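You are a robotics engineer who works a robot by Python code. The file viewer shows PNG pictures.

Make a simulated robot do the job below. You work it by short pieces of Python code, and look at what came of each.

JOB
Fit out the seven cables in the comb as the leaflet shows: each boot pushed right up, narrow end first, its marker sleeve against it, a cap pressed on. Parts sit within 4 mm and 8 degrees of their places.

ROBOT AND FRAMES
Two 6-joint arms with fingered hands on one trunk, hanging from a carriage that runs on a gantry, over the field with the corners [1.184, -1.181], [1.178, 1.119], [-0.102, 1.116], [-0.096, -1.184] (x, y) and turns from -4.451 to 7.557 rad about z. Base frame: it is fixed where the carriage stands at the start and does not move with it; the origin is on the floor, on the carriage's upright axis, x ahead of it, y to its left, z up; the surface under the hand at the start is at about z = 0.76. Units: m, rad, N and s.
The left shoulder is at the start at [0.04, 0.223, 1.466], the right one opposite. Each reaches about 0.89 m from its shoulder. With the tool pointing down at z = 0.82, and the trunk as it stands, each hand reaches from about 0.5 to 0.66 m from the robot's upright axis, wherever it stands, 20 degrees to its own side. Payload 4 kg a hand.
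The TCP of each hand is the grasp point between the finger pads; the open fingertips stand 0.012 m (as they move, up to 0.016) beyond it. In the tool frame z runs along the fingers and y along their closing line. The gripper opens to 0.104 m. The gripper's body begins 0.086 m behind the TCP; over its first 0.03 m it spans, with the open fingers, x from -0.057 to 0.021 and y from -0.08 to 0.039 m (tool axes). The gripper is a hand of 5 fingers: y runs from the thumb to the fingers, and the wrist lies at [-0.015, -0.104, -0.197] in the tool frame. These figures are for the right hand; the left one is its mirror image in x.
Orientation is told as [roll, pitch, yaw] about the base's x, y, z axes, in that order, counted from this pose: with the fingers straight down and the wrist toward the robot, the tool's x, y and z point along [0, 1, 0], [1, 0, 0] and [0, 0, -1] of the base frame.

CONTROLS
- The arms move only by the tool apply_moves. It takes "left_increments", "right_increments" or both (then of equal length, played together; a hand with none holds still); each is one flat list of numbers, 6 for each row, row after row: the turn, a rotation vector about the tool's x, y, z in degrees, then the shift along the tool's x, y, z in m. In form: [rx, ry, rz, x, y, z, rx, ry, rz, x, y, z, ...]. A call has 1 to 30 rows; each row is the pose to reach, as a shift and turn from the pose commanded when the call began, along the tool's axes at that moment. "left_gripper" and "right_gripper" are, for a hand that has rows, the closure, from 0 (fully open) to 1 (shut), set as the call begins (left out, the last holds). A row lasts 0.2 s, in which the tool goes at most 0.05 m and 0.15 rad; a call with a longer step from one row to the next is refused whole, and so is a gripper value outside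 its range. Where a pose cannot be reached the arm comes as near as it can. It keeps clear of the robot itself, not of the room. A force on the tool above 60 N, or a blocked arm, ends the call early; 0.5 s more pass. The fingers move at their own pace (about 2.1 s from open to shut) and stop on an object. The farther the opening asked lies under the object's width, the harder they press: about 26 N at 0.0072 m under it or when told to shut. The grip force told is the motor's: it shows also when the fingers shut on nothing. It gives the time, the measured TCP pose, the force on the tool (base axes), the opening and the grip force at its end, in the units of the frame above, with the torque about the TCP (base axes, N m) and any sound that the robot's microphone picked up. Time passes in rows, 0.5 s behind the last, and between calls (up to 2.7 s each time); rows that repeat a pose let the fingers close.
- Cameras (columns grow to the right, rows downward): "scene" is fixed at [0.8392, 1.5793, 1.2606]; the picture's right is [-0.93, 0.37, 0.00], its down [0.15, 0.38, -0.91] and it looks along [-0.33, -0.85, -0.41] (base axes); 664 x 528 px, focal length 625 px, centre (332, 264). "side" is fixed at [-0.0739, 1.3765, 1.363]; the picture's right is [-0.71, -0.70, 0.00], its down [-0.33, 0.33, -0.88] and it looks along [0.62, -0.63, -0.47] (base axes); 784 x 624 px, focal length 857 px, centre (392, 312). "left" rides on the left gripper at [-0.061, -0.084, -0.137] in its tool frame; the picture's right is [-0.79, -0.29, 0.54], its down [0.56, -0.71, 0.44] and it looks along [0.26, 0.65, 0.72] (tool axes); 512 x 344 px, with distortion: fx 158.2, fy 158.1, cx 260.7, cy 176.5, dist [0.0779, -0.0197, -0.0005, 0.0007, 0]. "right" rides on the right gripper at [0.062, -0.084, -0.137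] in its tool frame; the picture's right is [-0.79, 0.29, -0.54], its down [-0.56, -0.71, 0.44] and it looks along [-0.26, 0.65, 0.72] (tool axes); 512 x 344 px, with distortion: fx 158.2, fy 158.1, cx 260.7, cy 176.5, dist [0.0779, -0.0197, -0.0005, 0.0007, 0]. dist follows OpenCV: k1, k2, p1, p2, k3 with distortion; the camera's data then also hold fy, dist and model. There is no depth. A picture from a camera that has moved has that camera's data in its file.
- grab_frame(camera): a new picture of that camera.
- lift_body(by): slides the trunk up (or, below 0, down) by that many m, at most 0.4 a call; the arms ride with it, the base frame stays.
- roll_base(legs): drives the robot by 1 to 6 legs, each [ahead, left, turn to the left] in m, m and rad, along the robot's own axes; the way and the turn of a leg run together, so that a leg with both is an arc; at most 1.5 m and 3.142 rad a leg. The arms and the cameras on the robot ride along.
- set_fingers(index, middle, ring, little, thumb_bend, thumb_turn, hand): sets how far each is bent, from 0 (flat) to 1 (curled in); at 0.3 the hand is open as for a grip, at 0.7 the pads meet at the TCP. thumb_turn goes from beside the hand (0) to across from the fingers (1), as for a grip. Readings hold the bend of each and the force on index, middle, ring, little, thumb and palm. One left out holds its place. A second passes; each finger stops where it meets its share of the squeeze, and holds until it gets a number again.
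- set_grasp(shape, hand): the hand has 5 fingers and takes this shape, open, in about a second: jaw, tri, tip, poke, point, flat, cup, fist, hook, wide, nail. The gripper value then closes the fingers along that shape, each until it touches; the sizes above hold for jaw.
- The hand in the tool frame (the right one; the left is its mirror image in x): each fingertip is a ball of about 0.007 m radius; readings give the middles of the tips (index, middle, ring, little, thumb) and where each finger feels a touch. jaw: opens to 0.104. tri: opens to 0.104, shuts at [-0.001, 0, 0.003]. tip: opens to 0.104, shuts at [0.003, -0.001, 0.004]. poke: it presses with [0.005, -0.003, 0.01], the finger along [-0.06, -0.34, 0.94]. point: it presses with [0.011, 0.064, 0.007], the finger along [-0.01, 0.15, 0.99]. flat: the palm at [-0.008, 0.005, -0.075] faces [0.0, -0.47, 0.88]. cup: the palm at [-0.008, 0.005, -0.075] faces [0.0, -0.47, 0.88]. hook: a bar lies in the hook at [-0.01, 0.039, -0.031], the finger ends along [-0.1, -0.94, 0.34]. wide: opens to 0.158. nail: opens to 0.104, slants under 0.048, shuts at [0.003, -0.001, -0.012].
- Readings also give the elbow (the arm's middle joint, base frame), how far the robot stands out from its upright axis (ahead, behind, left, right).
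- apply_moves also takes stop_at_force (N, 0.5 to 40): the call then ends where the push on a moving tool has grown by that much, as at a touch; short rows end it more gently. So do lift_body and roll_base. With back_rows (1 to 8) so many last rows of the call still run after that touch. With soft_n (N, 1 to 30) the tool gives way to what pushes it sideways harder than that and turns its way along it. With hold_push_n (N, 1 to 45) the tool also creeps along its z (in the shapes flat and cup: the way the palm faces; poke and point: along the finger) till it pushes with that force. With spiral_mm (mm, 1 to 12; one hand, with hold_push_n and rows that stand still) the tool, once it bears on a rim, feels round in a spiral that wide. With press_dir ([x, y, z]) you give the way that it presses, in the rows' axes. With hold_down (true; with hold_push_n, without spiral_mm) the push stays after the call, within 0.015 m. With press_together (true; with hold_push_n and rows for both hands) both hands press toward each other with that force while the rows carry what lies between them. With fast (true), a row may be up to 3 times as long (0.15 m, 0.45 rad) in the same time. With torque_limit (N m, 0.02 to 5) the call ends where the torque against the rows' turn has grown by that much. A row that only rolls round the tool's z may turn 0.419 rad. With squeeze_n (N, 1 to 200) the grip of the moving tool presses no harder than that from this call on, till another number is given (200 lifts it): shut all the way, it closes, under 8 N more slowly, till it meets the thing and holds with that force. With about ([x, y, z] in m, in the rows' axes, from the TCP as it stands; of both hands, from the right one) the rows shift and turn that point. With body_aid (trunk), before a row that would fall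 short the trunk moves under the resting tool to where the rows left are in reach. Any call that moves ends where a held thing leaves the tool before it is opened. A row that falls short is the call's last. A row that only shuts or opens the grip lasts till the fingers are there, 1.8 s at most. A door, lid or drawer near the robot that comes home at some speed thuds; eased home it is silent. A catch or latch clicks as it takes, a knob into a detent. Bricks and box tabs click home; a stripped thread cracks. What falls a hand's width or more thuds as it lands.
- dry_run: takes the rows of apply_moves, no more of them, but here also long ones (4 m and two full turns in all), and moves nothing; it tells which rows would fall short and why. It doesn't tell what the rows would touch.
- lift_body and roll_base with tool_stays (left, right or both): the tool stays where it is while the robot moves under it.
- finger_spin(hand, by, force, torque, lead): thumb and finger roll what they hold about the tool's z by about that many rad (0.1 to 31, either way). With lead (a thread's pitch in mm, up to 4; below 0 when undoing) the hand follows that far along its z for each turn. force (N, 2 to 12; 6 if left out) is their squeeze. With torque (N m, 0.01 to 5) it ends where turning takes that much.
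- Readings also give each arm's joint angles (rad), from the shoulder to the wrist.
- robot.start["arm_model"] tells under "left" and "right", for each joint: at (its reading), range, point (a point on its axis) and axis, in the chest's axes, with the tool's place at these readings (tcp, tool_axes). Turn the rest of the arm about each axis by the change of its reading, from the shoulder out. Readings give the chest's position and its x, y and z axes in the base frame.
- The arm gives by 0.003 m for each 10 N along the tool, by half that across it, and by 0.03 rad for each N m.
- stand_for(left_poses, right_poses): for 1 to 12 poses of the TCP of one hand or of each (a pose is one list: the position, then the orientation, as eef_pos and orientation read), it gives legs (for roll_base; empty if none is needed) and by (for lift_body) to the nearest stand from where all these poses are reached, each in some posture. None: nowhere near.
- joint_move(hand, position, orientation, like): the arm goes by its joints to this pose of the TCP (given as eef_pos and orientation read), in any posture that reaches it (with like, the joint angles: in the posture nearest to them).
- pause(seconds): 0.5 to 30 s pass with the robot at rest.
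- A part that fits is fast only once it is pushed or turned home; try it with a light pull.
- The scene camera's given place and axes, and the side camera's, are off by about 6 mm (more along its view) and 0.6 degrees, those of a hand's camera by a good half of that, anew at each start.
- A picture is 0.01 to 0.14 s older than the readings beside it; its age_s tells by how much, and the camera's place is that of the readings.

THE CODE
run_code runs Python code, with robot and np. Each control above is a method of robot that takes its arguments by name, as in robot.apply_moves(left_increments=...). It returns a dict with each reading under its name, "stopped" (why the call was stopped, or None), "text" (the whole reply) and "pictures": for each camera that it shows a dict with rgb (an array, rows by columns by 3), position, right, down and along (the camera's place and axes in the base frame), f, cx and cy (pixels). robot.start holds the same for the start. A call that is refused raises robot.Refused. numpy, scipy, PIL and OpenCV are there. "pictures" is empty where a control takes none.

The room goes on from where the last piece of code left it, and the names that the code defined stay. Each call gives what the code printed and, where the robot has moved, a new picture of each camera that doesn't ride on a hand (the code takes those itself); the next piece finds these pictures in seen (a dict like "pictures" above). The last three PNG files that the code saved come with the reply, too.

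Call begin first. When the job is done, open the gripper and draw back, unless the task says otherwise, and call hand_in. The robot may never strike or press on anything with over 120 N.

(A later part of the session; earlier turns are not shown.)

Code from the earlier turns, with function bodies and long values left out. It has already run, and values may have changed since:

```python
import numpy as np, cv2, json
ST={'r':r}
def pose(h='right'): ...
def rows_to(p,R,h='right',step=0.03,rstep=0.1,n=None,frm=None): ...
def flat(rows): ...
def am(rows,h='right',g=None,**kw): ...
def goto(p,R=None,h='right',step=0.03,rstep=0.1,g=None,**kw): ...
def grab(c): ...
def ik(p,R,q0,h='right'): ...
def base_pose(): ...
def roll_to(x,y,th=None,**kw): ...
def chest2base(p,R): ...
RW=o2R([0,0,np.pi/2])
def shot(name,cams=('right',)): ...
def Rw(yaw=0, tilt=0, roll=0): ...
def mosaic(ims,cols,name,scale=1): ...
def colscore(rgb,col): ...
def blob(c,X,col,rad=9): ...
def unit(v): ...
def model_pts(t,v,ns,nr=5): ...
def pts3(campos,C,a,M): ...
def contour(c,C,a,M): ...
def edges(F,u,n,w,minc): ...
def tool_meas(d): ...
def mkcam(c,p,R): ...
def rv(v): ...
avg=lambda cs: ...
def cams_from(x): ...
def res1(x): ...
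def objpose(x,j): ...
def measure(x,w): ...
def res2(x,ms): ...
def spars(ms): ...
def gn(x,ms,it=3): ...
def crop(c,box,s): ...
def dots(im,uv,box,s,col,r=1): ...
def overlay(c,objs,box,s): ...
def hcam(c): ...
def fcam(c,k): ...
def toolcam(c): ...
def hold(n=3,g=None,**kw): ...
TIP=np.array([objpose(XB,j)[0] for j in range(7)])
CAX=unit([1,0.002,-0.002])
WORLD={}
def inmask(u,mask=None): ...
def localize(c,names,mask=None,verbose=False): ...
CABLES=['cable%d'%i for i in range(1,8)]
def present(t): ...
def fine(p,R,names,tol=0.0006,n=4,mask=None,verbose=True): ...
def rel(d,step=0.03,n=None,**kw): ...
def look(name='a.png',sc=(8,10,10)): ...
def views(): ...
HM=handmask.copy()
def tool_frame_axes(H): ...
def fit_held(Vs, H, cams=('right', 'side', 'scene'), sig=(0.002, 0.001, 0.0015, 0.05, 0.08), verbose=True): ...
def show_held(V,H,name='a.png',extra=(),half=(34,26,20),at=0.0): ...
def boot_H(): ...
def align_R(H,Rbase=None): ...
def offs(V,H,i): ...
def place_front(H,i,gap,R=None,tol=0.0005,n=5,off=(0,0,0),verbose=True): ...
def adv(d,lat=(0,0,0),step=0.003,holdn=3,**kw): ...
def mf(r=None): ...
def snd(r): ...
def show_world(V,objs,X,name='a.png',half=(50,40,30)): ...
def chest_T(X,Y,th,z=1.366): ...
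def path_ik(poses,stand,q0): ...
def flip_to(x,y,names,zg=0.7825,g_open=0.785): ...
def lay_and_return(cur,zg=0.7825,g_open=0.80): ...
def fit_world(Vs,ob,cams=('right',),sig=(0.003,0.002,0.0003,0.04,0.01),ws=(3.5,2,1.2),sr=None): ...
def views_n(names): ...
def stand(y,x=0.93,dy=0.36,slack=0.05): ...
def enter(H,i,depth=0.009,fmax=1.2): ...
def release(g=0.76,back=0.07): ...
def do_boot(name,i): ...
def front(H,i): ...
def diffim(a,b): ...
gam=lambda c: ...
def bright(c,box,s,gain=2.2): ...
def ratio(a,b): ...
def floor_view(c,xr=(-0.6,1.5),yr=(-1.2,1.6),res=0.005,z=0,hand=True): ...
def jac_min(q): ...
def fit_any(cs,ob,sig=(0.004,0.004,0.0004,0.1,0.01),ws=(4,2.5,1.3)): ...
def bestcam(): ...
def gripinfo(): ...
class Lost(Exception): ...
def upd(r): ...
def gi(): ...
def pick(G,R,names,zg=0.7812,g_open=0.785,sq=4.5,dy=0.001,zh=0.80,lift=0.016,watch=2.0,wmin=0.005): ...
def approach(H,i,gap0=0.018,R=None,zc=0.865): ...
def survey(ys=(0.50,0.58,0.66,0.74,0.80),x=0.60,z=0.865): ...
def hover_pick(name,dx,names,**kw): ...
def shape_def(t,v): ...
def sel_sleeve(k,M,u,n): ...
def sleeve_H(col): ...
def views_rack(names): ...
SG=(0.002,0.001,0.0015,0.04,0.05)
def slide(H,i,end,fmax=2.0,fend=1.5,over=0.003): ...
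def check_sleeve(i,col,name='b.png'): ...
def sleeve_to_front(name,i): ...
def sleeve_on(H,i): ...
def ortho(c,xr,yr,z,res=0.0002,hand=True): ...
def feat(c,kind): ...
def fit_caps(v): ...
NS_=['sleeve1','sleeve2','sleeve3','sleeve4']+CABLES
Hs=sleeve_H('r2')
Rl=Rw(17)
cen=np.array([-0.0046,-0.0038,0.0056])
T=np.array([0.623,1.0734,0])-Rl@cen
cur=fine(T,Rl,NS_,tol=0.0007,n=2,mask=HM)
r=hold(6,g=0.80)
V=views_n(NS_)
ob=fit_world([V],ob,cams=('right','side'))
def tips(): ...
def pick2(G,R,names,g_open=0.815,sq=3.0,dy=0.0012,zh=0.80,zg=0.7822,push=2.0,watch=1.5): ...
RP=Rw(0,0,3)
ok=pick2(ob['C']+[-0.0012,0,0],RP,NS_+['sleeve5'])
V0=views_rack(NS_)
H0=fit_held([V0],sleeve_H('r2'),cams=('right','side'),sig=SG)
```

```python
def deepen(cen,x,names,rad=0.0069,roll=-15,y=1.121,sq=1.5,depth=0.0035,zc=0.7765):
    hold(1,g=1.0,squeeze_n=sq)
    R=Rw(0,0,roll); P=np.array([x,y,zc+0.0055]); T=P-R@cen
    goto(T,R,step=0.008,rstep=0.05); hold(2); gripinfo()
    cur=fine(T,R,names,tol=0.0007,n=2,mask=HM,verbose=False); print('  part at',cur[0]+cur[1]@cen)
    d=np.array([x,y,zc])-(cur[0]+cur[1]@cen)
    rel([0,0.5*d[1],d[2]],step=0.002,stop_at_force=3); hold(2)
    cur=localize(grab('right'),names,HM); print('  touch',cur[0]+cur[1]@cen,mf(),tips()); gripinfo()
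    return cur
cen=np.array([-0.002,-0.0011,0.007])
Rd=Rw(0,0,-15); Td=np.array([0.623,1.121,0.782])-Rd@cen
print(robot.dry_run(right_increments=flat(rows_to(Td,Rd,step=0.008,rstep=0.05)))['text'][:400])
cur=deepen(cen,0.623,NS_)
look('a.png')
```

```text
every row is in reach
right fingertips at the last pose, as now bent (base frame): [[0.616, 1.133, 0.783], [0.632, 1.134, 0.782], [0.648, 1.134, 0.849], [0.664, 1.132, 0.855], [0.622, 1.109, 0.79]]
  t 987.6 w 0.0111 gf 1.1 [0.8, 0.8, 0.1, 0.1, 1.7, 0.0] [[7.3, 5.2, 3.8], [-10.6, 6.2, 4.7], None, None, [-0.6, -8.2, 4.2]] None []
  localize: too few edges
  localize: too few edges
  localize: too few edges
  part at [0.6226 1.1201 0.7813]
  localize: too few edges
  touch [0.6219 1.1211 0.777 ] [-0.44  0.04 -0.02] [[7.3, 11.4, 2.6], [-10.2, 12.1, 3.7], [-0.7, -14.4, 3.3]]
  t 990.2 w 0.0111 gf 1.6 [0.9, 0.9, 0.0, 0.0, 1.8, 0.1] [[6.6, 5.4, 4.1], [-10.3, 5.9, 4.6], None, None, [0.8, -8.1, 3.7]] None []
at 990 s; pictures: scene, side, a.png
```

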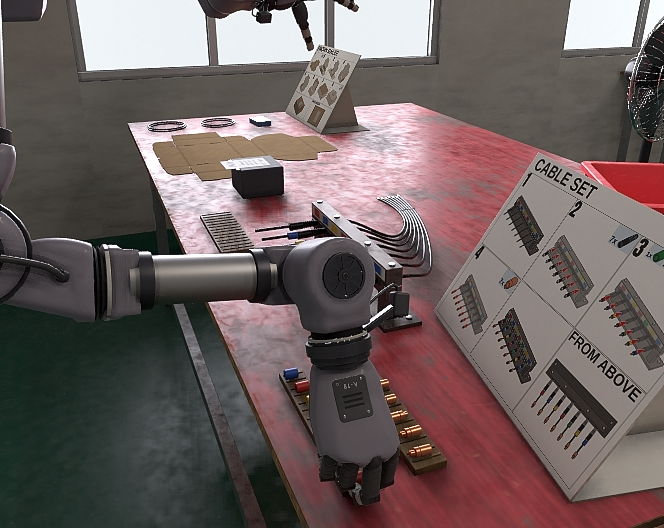

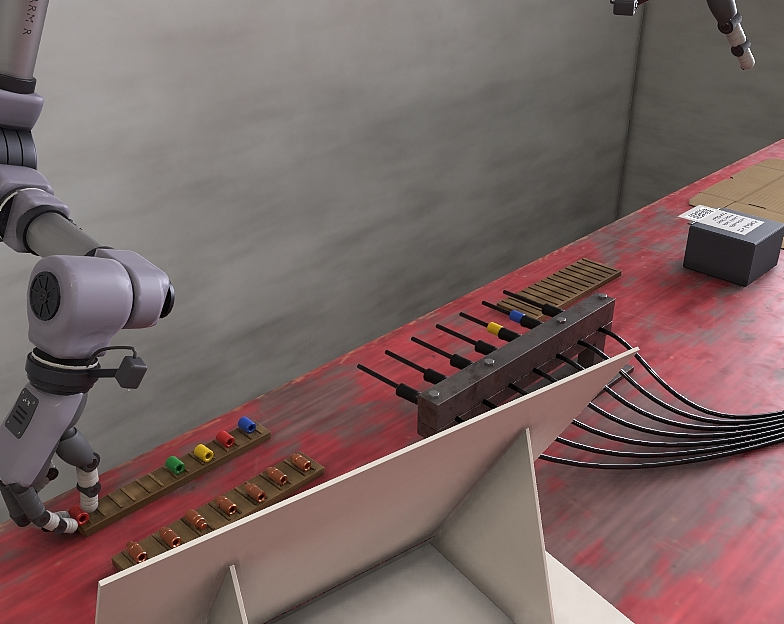

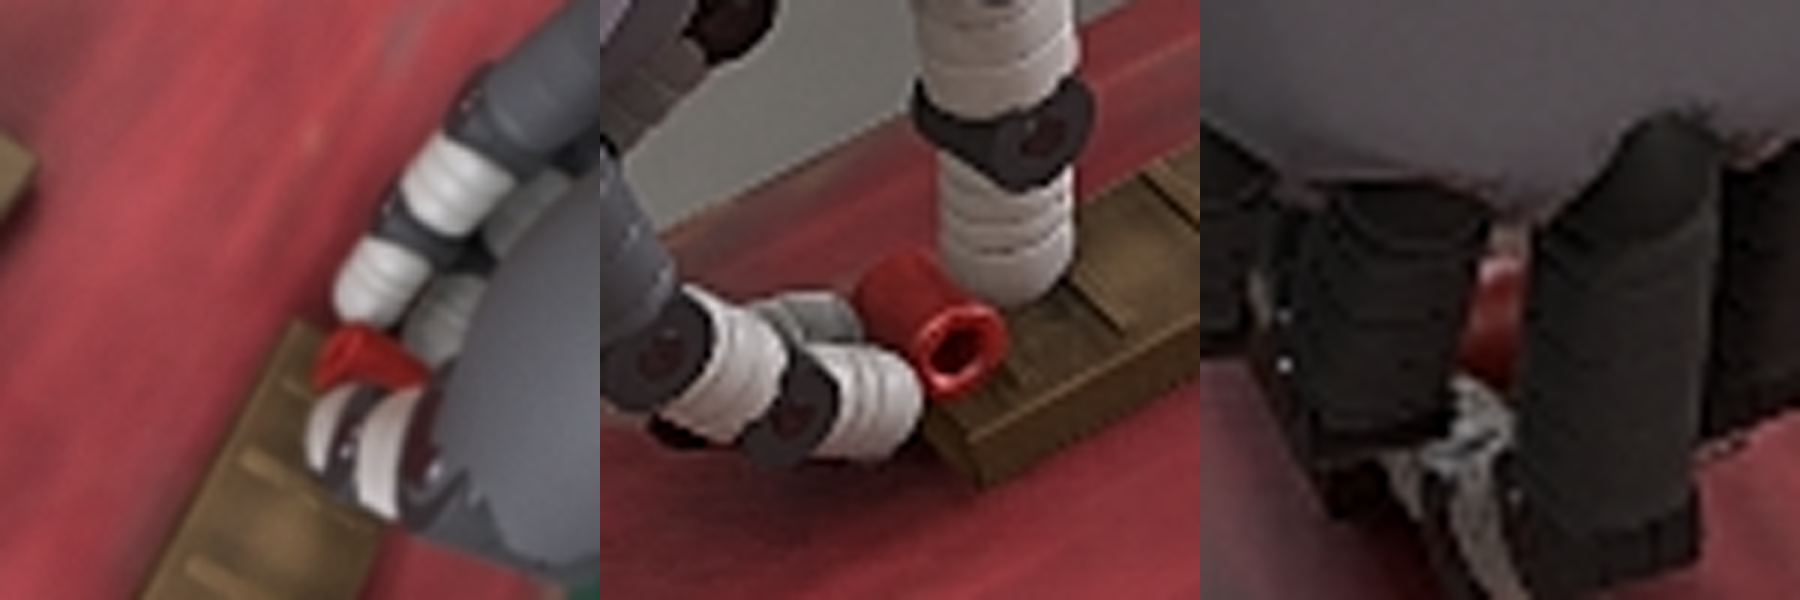

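```python
ims=[]
for k in range(4):
    r=am([[0,0,0,0,0,0.0012]]*4,stop_at_force=6)
    c,p,R=bestcam(); print(k,(p+R@cen).round(4),mf(),tips()); gripinfo()
    ims.append(crop(grab('side'),(50,490,110,550),8))
mosaic(ims,4,'a.png')
```

```text
0 [0.6226 1.1207 0.7768] [0.15 0.14 0.62] [[7.3, 11.4, 2.6], [-10.2, 12.1, 3.7], [-0.7, -14.4, 3.3]]
  t 991.2 w 0.0111 gf 1.7 [1.0, 0.9, 0.1, 0.0, 2.0, 0.0] [[6.3, 5.7, 3.6], [-10.2, 5.5, 5.8], None, None, [-0.9, -8.0, 4.5]] None []
1 [0.6223 1.1204 0.7764] [0.13 0.74 1.51] [[7.3, 11.4, 2.6], [-10.2, 12.1, 3.7], [-0.7, -14.4, 3.3]]
  t 992.2 w 0.0112 gf 1.8 [1.1, 1.5, 0.1, 0.0, 2.2, 0.0] [[7.1, 6.2, 3.6], [-9.7, 6.2, 5.0], None, None, [-0.1, -8.3, 3.8]] None []
2 [0.6218 1.1206 0.7753] [0.69 0.92 2.55] [[7.3, 11.4, 2.6], [-10.2, 12.1, 3.7], [-0.7, -14.4, 3.3]]
  t 993.2 w 0.0113 gf 1.6 [1.3, 1.4, 0.0, 0.1, 2.6, 0.0] [[6.1, 6.0, 4.4], [-9.4, 5.6, 4.8], None, None, [-0.1, -8.7, 3.8]] None []
3 [0.623  1.1196 0.7728] [-0.43  0.83  1.86] [[7.3, 11.4, 2.6], [-10.2, 12.1, 3.7], [-0.7, -14.4, 3.3]]
  t 994.4 w 0.0115 gf 0.9 [1.3, 1.1, 0.1, 0.1, 2.3, 0.0] [[6.7, 6.0, 2.0], [-10.2, 5.9, 3.2], None, None, [-0.1, -8.4, 1.7]] None []
at 994 s; pictures: scene, side, a.png
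```

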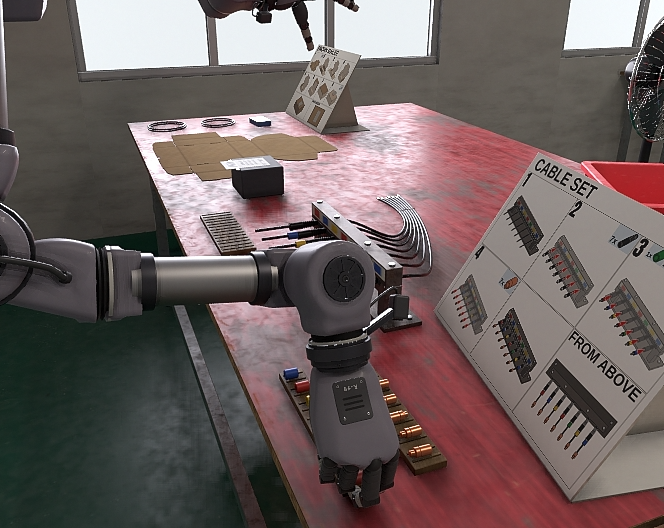

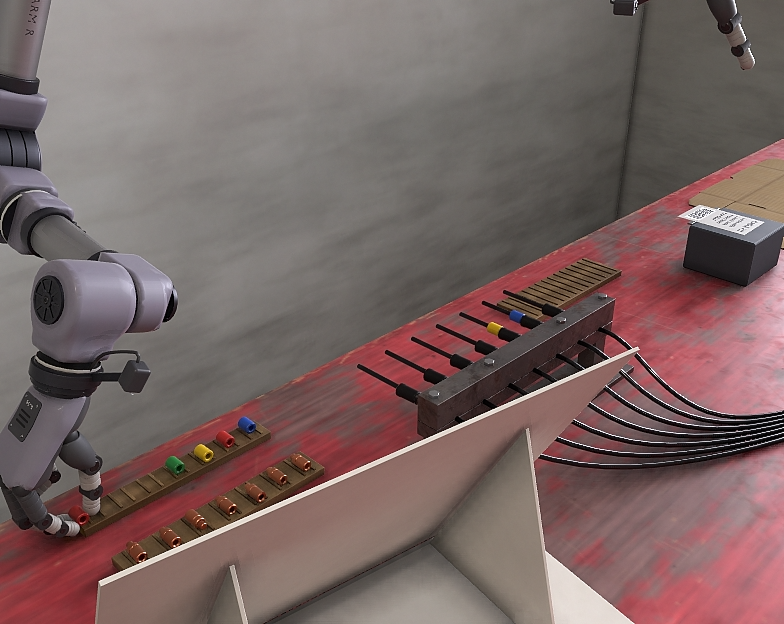

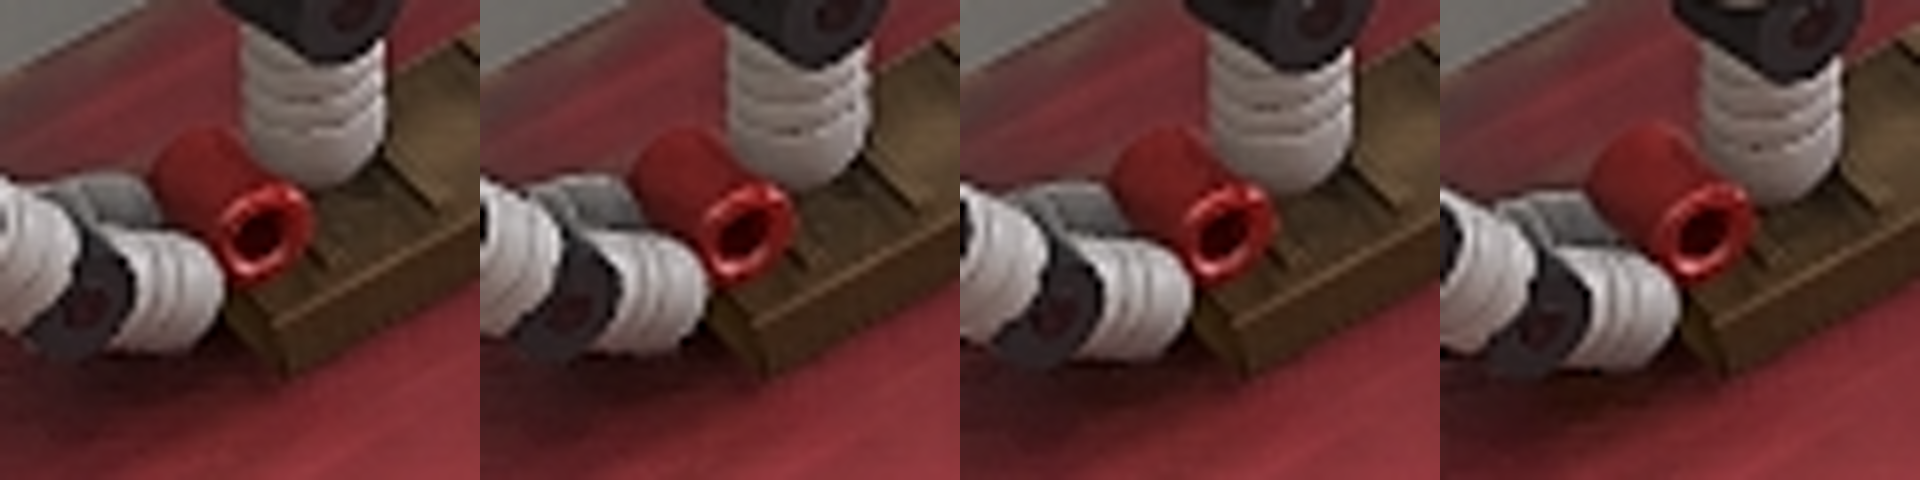

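```python
WORLD['sleeve5']['gone']=True
rel([0,0,0.006],step=0.002); hold(2,g=1.0,squeeze_n=3.0); gripinfo()
goto([0.623,1.075,0.795],RW,step=0.01,rstep=0.06); hold(3); gripinfo(); print(tips())
V0=views_rack(NS_); Hs=sleeve_H('r2'); Hs['C'][2]=0.0035; Hs['C'][0]-=0.0015
H0=fit_held([V0],Hs,cams=('right','side'),sig=SG); show_held(V0,H0,'a.png',half=(18,18,18),at=0.009)
```

```text
t 996.3 w 0.0106 gf 2.9 [1.7, 1.3, 0.0, 0.0, 2.9, 0.0] [[6.9, 6.8, 4.2], [-9.3, 5.3, 2.1], None, None, [-0.4, -8.4, 3.1]] None []
  t 998.5 w 0.01 gf 3.5 [1.5, 1.5, 0.1, 0.0, 3.3, 0.0] [[6.8, 5.5, 3.1], [-9.6, 6.4, 3.3], None, None, [-1.0, -7.8, 3.4]] None []
[[6.6, 11.7, 4.4], [-10.1, 11.8, 4.1], [-0.6, -14.1, 2.9]]
  held C [ 6.1953 -1.0039  4.1517] a [-0.9999  0.0039 -0.0129] grip [-2.7023 -0.9691  4.0366] n [('right', 10), ('side', 13)] med 0.19 sd [ 0.304   0.1562  0.2611 27.7051 38.4679]
at 999 s; pictures: scene, side, a.png
```

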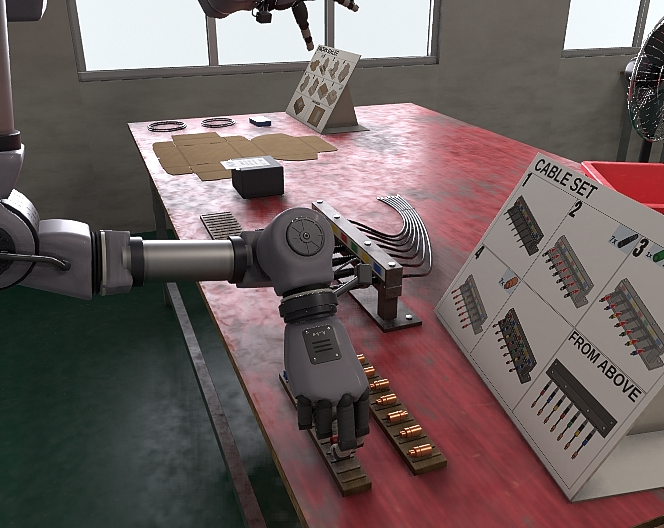

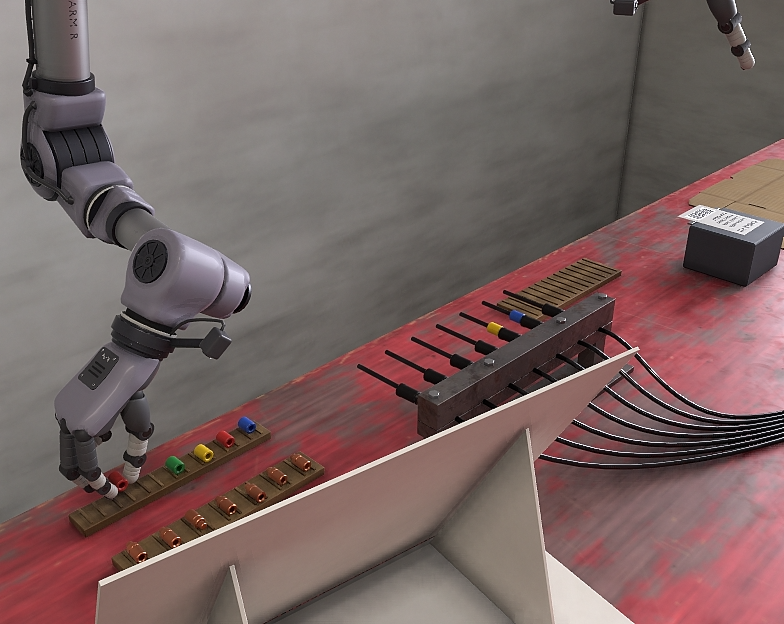

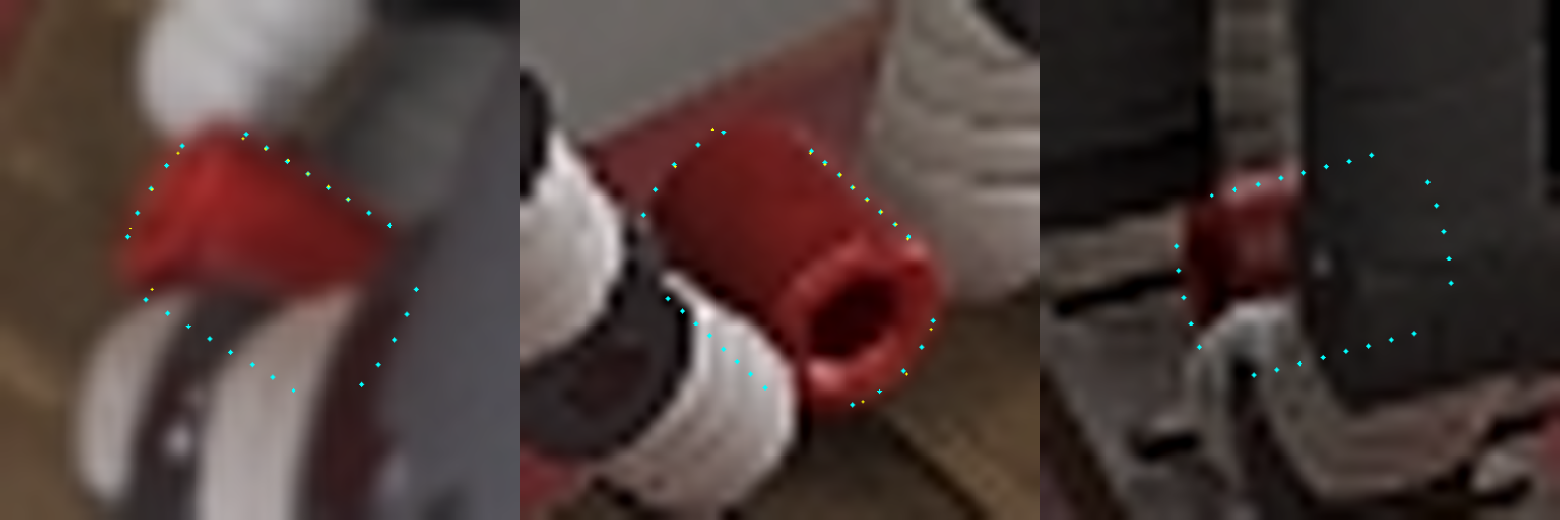

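```python
def carry_sleeve(H0,i,col):
    p,_=pose(); goto([p[0],p[1],0.865],RW,step=0.012); stand(TIP[i-1][1])
    T=TIP[i-1]+0.014*CAX-RW@H0['C']; goto([T[0],T[1],0.865],RW,step=0.02); goto(T,RW,step=0.01); hold(3); gripinfo()
    V1=views(); Hs=sleeve_H(col); Hs['C']=H0['C'].copy(); H1=fit_held([V1],Hs,cams=('right','side'),sig=SG); show_held(V1,H1,'a.png',half=(18,18,18),at=0.009)
    H=dict(H0); H['C']=(H0['C']+H1['C'])/2; H['a']=unit(H0['a']+H1['a']+np.array([-1,0,0])); H['data']=[]; ST['H']=H
    place_front(H,i,0.004,R=align_R(H),verbose=False,n=5,tol=0.00045); V2=views(); print(offs(V2,H,i)); show_held(V2,H,'b.png',extra=['cable%d'%i],half=(22,20,18))
    if np.linalg.norm((H0['C']-H1['C'])[1:])>0.002: print('  estimates differ'); return None
    return H
H=carry_sleeve(H0,1,'r2')
```

```text
t 1006.3 w 0.0107 gf 3.1 [1.7, 1.3, 0.1, 0.0, 3.1, 0.1] [[6.3, 6.7, 2.6], [-9.8, 5.3, 2.6], None, None, [0.1, -8.6, 3.7]] None []
  held C [ 6.4104 -0.9518  3.838 ] a [-0.9999 -0.0068 -0.0123] grip [-2.4871 -1.0122  3.7286] n [('right', 10), ('side', 7)] med 0.21 sd [ 0.3301  0.2552  0.3415 34.1487 43.7593]
(np.float64(0.004182573051361267), array([-0.    ,  0.    , -0.0004]), array([ 0.0002, -0.1241,  0.0799]))
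at 1008 s; pictures: scene, side, a.png, b.png
```

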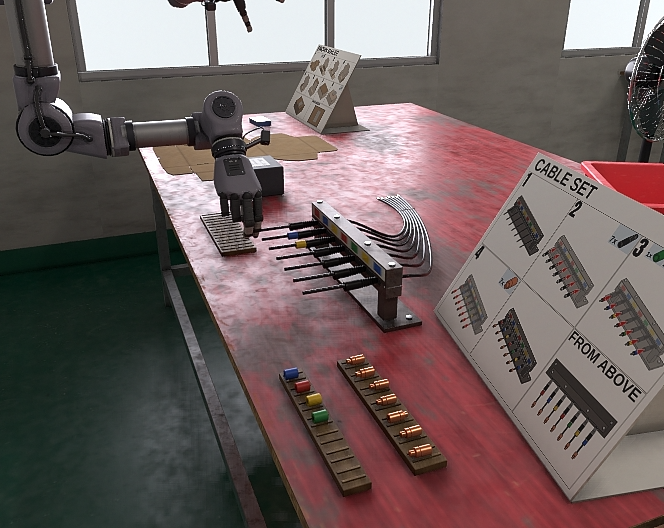

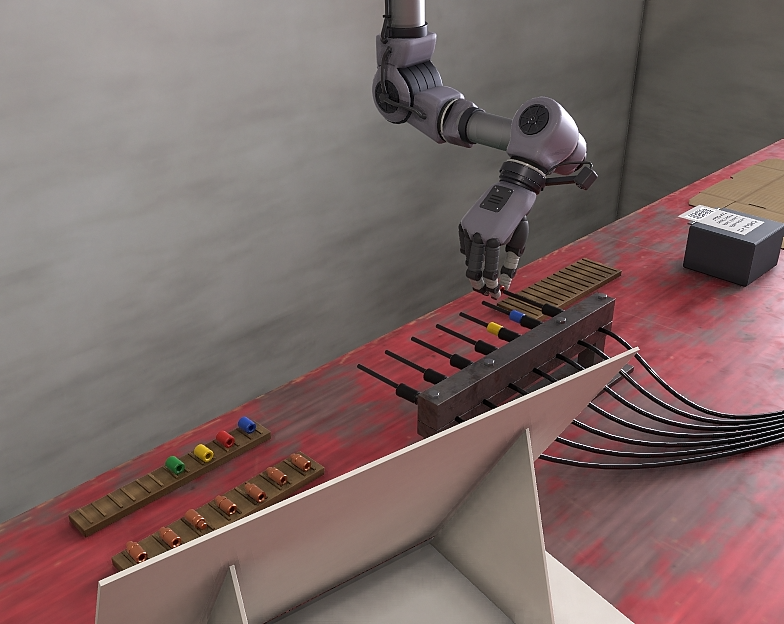

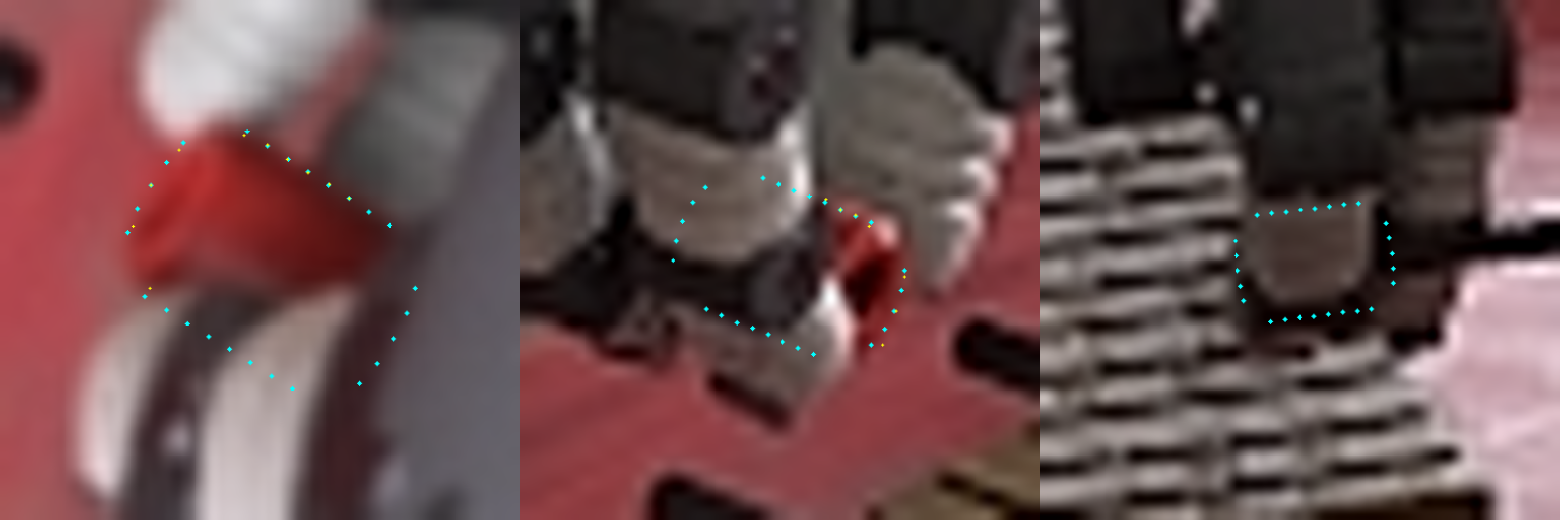

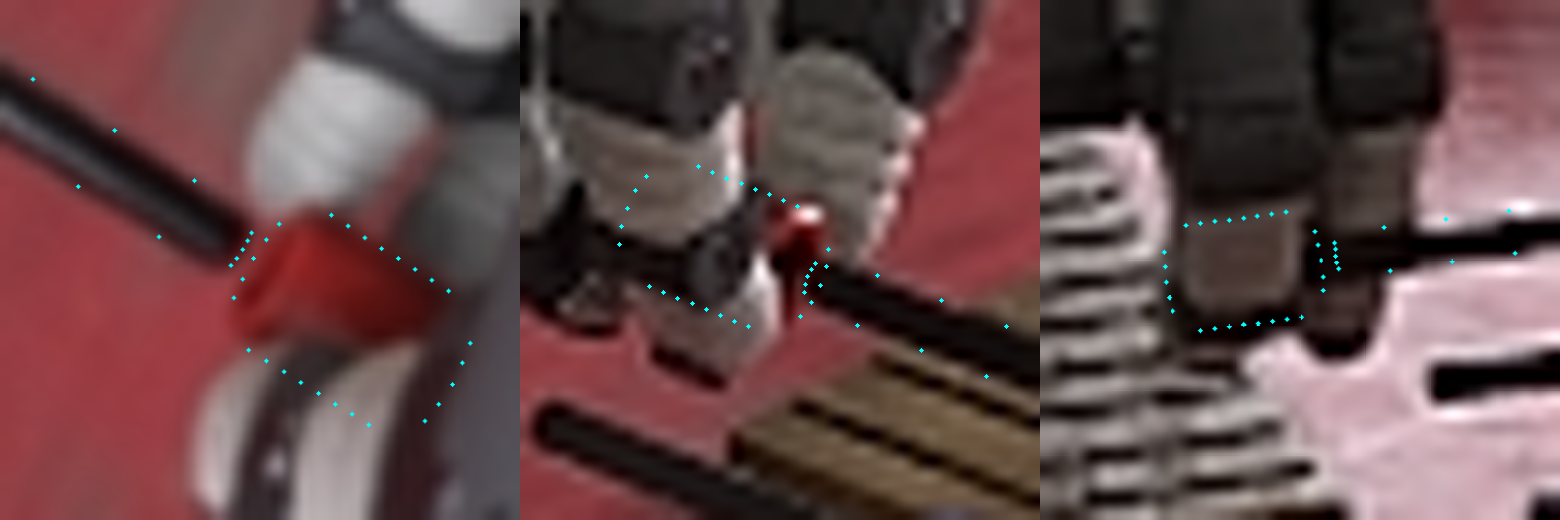

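```python
print(sleeve_on(H,1))
```

```text
in 0.7 [0.6 0. ] [-0.06 -0.05  0.21]
  in -2.8 [0.2 0. ] [ 0.19 -0.32 -0.71]
  in -5.4 [ 0.6 -0.7] [-0.07  0.49 -0.7 ]
  in -8.6 [-0.1  0.3] [ 0.67  0.2  -1.52]
  in -11.8 [-0.5  0.1] [ 0.3   0.52 -1.36]
  slide -36.3 [-0.1  0.5] [ 0.    0.35 -0.65]
  slide -62.2 [0.3 0. ] [-0.13  0.2   0.07]
  slide -63.6 [-0.   0.6] [ 0.37  0.7  -1.2 ]
  end -64.8 [-0.1  0.5] [ 0.32  0.9  -0.69] [1.6, 1.6, 0.1, 0.0, 2.8, 0.0]
  end -66.0 [-0.5  0.5] [ 0.22  0.96 -0.27] [1.7, 1.6, 0.1, 0.1, 2.8, 0.0]
  end -67.6 [-1.   0.8] [ 0.12  1.09 -0.33] [1.7, 1.9, 0.0, 0.1, 2.5, 0.1]
  end -67.6 [-0.3  0. ] [0.85 0.28 0.03] [1.5, 1.4, 0.0, 0.1, 2.8, 0.0]
  end -68.8 [-0.5  0.1] [ 1.77  0.72 -0.16] [1.6, 1.7, 0.1, 0.1, 2.6, 0.0]
  fit [0.5013 0.5085 0.829 ] [ 0.9999 -0.0046  0.0093] n 32 med 0.35
  sleeve front at -68.0 (boot end -68.4 )
True
at 1028 s; pictures: scene, side, c.png
```

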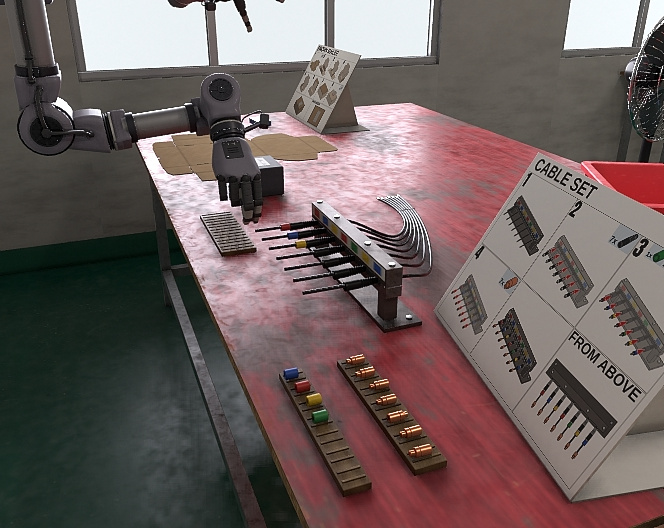

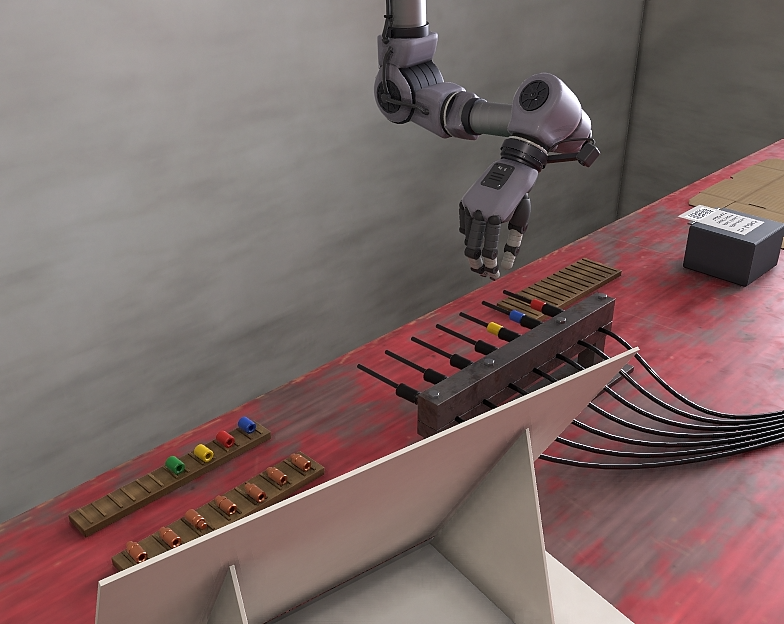

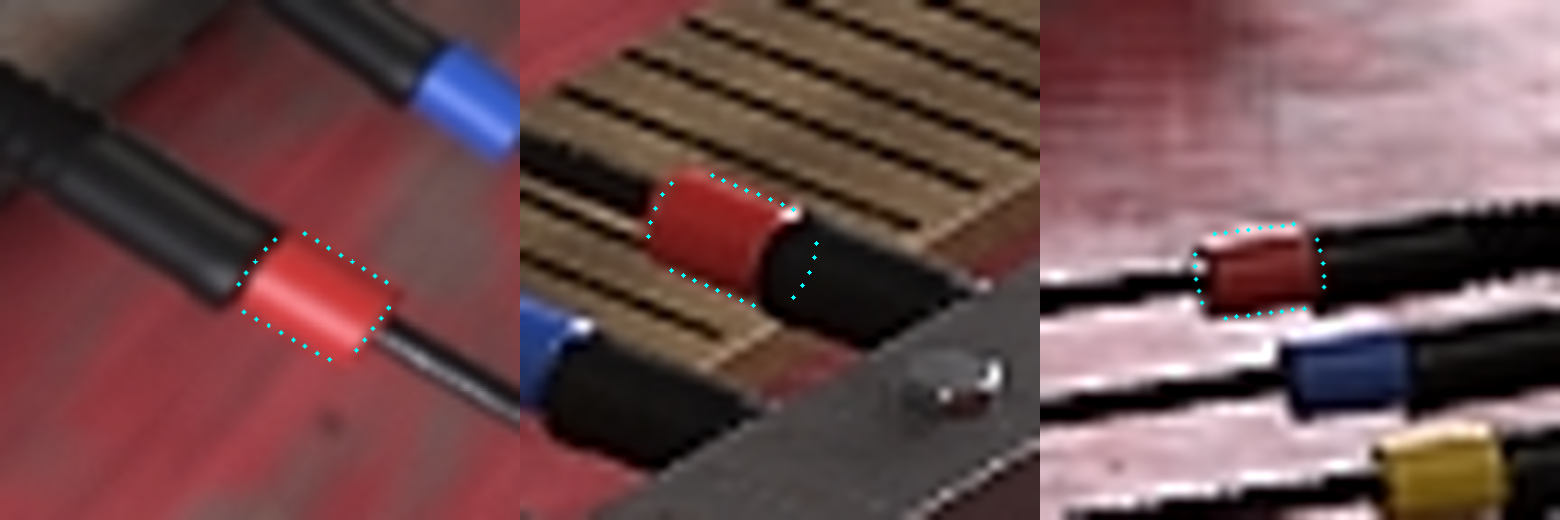

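```python
import io, contextlib
def quiet(f,*a,**k):
    with contextlib.redirect_stdout(io.StringIO()): return f(*a,**k)
def touchz(n=1):
    t=ST['r'].get('right_touch'); 
    z=[t[j][2] for j in (0,1,4) if t and t[j] is not None]
    return 1000*np.mean(z) if z else np.nan
def seat(cen,x,roll=-15,y=1.121,sq=1.5,zc=0.7763,zt=0.0038,nmax=7):
    hold(1,g=1.0,squeeze_n=sq)
    R=Rw(0,0,roll); T=np.array([x,y,zc+0.006])-R@cen
    goto(T,R,step=0.012,rstep=0.05); hold(2)
    for k in range(2):
        c,p,Rm=bestcam(); e=T-p
        if np.abs(e[1:]).max()<0.0008: break
        rel(e); hold(1)
    c,p,Rm=bestcam(); d=np.array([x,y,zc+0.0005])-(p+Rm@cen)
    rel([0,0.5*d[1],d[2]],step=0.002,stop_at_force=3); hold(2)
    ct=np.array([cen[0],cen[1],zt])
    for k in range(nmax):
        r=am([[0,0,0,0,0,0.0011]]*4,stop_at_force=6)
        c,p,Rm=bestcam(); P=p+Rm@ct; print('  seat',k,P.round(4),mf(),'touch z',round(touchz(),1),r['right_finger forces'])
        if P[2]<zc+0.0006 or mf()[2]>4.5 or r['stopped']: break
    rel([0,0,0.007],step=0.002); gripinfo()
def to_rack(y,x):
    p,_=pose(); goto([max(p[0],0.58),p[1],max(p[2],0.875)],RW); 
    c,h=base_pose()
    if abs(c[1]-0.665)>0.03: roll_to(0.93,0.665)
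    goto([x,y,0.86],RW,g=0.815)
def get_sleeve(name):
    b=WORLD[name]; col=b['f']; G=b['C']+[-0.0006,0,0]
    to_rack(G[1],G[0])
    if not pick2(G,Rw(0,0,-2),present('sleeve')+CABLES,sq=2.5,push=0,zg=0.7814,watch=0): return None
    b['gone']=True
    seat(np.array([-0.001,-0.0011,0.0063]),0.623)
    hold(2,g=1.0,squeeze_n=3.0)
    goto([0.623,1.06,0.797],RW,step=0.012,rstep=0.06); hold(3); gripinfo()
    V0=views_rack(present('sleeve')+CABLES); Hs=sleeve_H(col); Hs['C'][2]=0.0037; Hs['C'][0]-=0.001
    H0=fit_held([V0],Hs,cams=('right','side'),sig=SG); show_held(V0,H0,'a.png',half=(18,18,18),at=0.009)
    return H0
H0=get_sleeve('sleeve4')
```

```text
hover err [-0.5 -0. ] [[6.6, 16.5, 3.4], [-10.3, 15.8, 3.5], [-0.3, -18.0, 2.1]]
  STOPPED: stopped in row 7 (right hand): the force on the tool changed by as much as was asked; the commanded pose now lies on the row's line, as far along as the tool got
  down [0.6228 1.0079 0.7825] [0.07 0.22 0.16] [0.3, 0.0, 0.1, 0.0, 0.0, 0.1] [[6.6, 16.5, 3.4], [-9.7, 16.8, 3.9], [-0.3, -18.0, 2.1]]
  t 1043.1 w 0.0091 gf 2.6 [1.7, 2.5, 0.0, 0.1, 2.7, 0.1] [[7.5, 6.4, 4.1], [-10.7, 6.7, 7.6], None, None, [-0.6, -8.2, 4.9]] None []
  shut [0.6227 1.0085 0.7834] [0.16 1.26 1.37] [[6.5, 11.7, 3.9], [-8.9, 11.3, 4.6], [0.3, -14.0, 3.4]]
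  t 1044.1 w 0.0087 gf 2.6 [1.6, 1.4, 0.0, 0.1, 2.9, 0.1] [[7.0, 6.2, 3.8], [-9.5, 4.6, 5.8], None, None, [0.5, -8.1, 4.3]] None []
   [[6.5, 11.7, 3.9], [-8.9, 11.3, 4.6], [0.3, -14.0, 3.4]]
  seat 0 [0.6233 1.122  0.7787] [0.38 0.01 0.92] touch z 4.5 [0.8, 1.5, 0.0, 0.1, 2.6, 0.1]
  seat 1 [0.6231 1.1215 0.7785] [0.24 0.59 2.24] touch z 5.2 [0.9, 1.8, 0.0, 0.0, 2.8, 0.1]
  seat 2 [0.6233 1.1214 0.7774] [0.75 0.85 2.67] touch z 4.5 [1.2, 2.1, 0.0, 0.0, 3.1, 0.1]
  seat 3 [0.6229 1.1203 0.7766] [0.92 1.26 2.21] touch z 3.6 [1.3, 2.1, 0.0, 0.1, 2.7, 0.0]
  t 1055.0 w 0.0093 gf 1.5 [1.1, 1.5, 0.0, 0.0, 2.5, 0.0] [[7.0, 5.8, 3.4], [-10.2, 5.1, 3.9], None, None, [-0.8, -8.1, 3.0]] None []
  t 1058.2 w 0.0077 gf 2.5 [2.0, 1.8, 0.0, 0.0, 3.6, 0.0] [[6.6, 7.5, 3.3], [-10.5, 4.3, 4.7], None, None, [-0.6, -9.0, 2.9]] None []
  held C [ 7.554  -0.8929  5.4439] a [-0.9994 -0.0343 -0.0006] grip [-1.3392 -1.1983  5.4386] n [('right', 9), ('side', 13)] med 0.24 sd [ 0.3099  0.1628  0.2721 28.3393 38.831 ]
at 1058 s; pictures: scene, side, a.png
```

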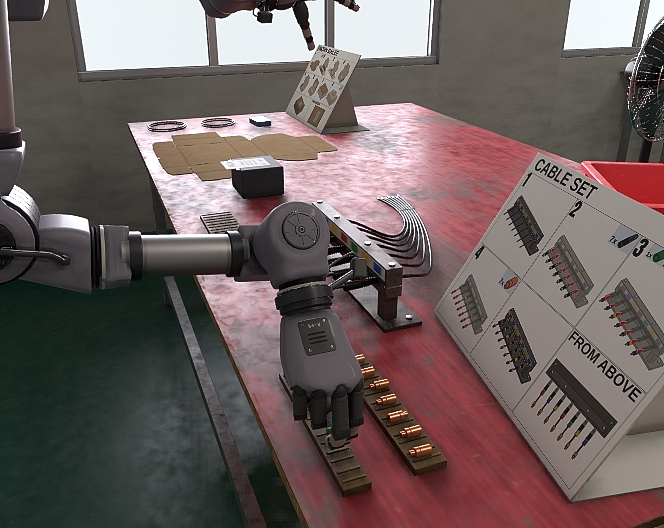

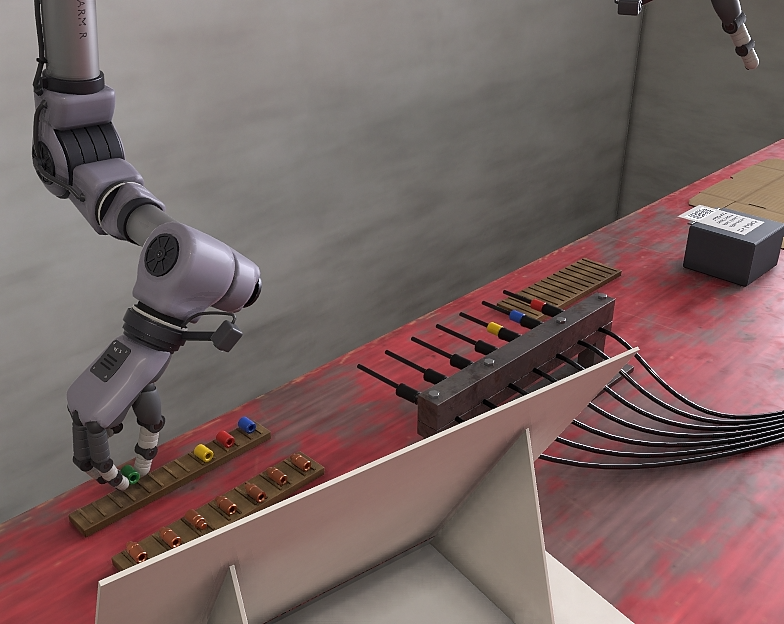

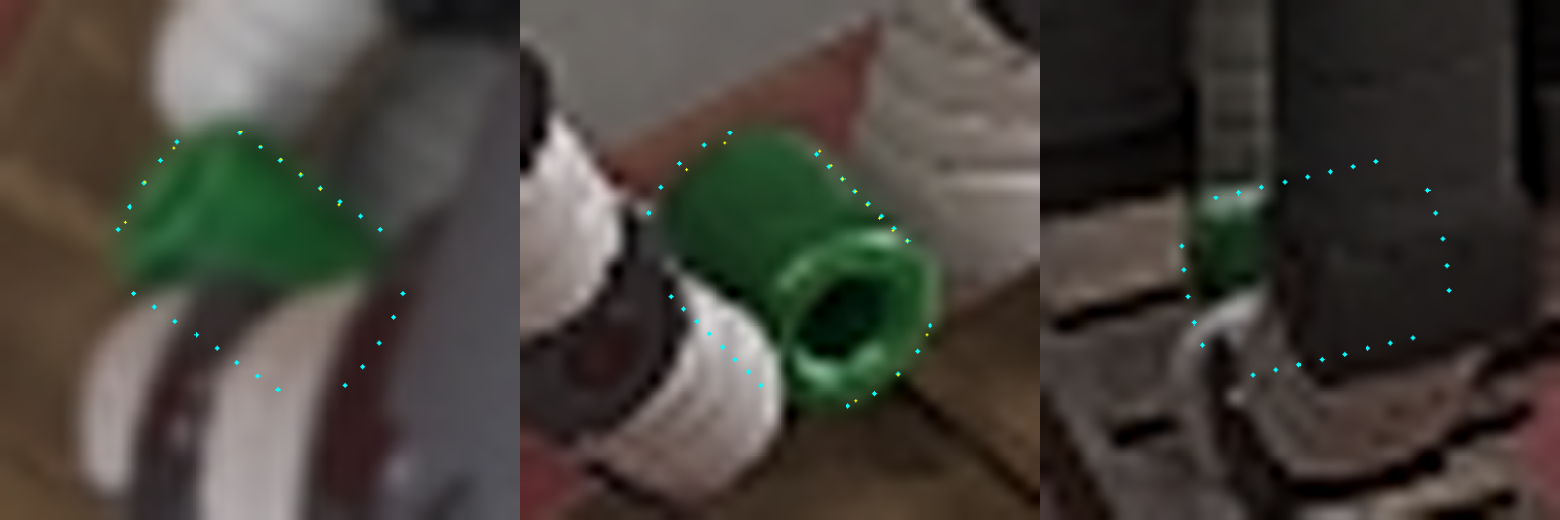

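```python
H=carry_sleeve(H0,5,'g')
```

```text
t 1065.6 w 0.0067 gf 2.9 [1.7, 2.0, 0.0, 0.1, 3.6, 0.1] [[6.7, 6.9, 5.3], [-9.1, 5.0, 5.0], None, None, [-0.3, -7.3, 2.9]] None []
  held C [ 7.5658 -1.2065  4.8458] a [-0.9998 -0.0178 -0.0085] grip [-1.3309 -1.3651  4.7706] n [('right', 9), ('side', 10)] med 0.29 sd [ 0.3284  0.2257  0.2757 33.9872 41.4543]
(np.float64(0.003576200524359108), array([0.    , 0.0001, 0.0006]), array([-0.0002,  0.0705, -0.0067]))
at 1068 s; pictures: scene, side, a.png, b.png
```

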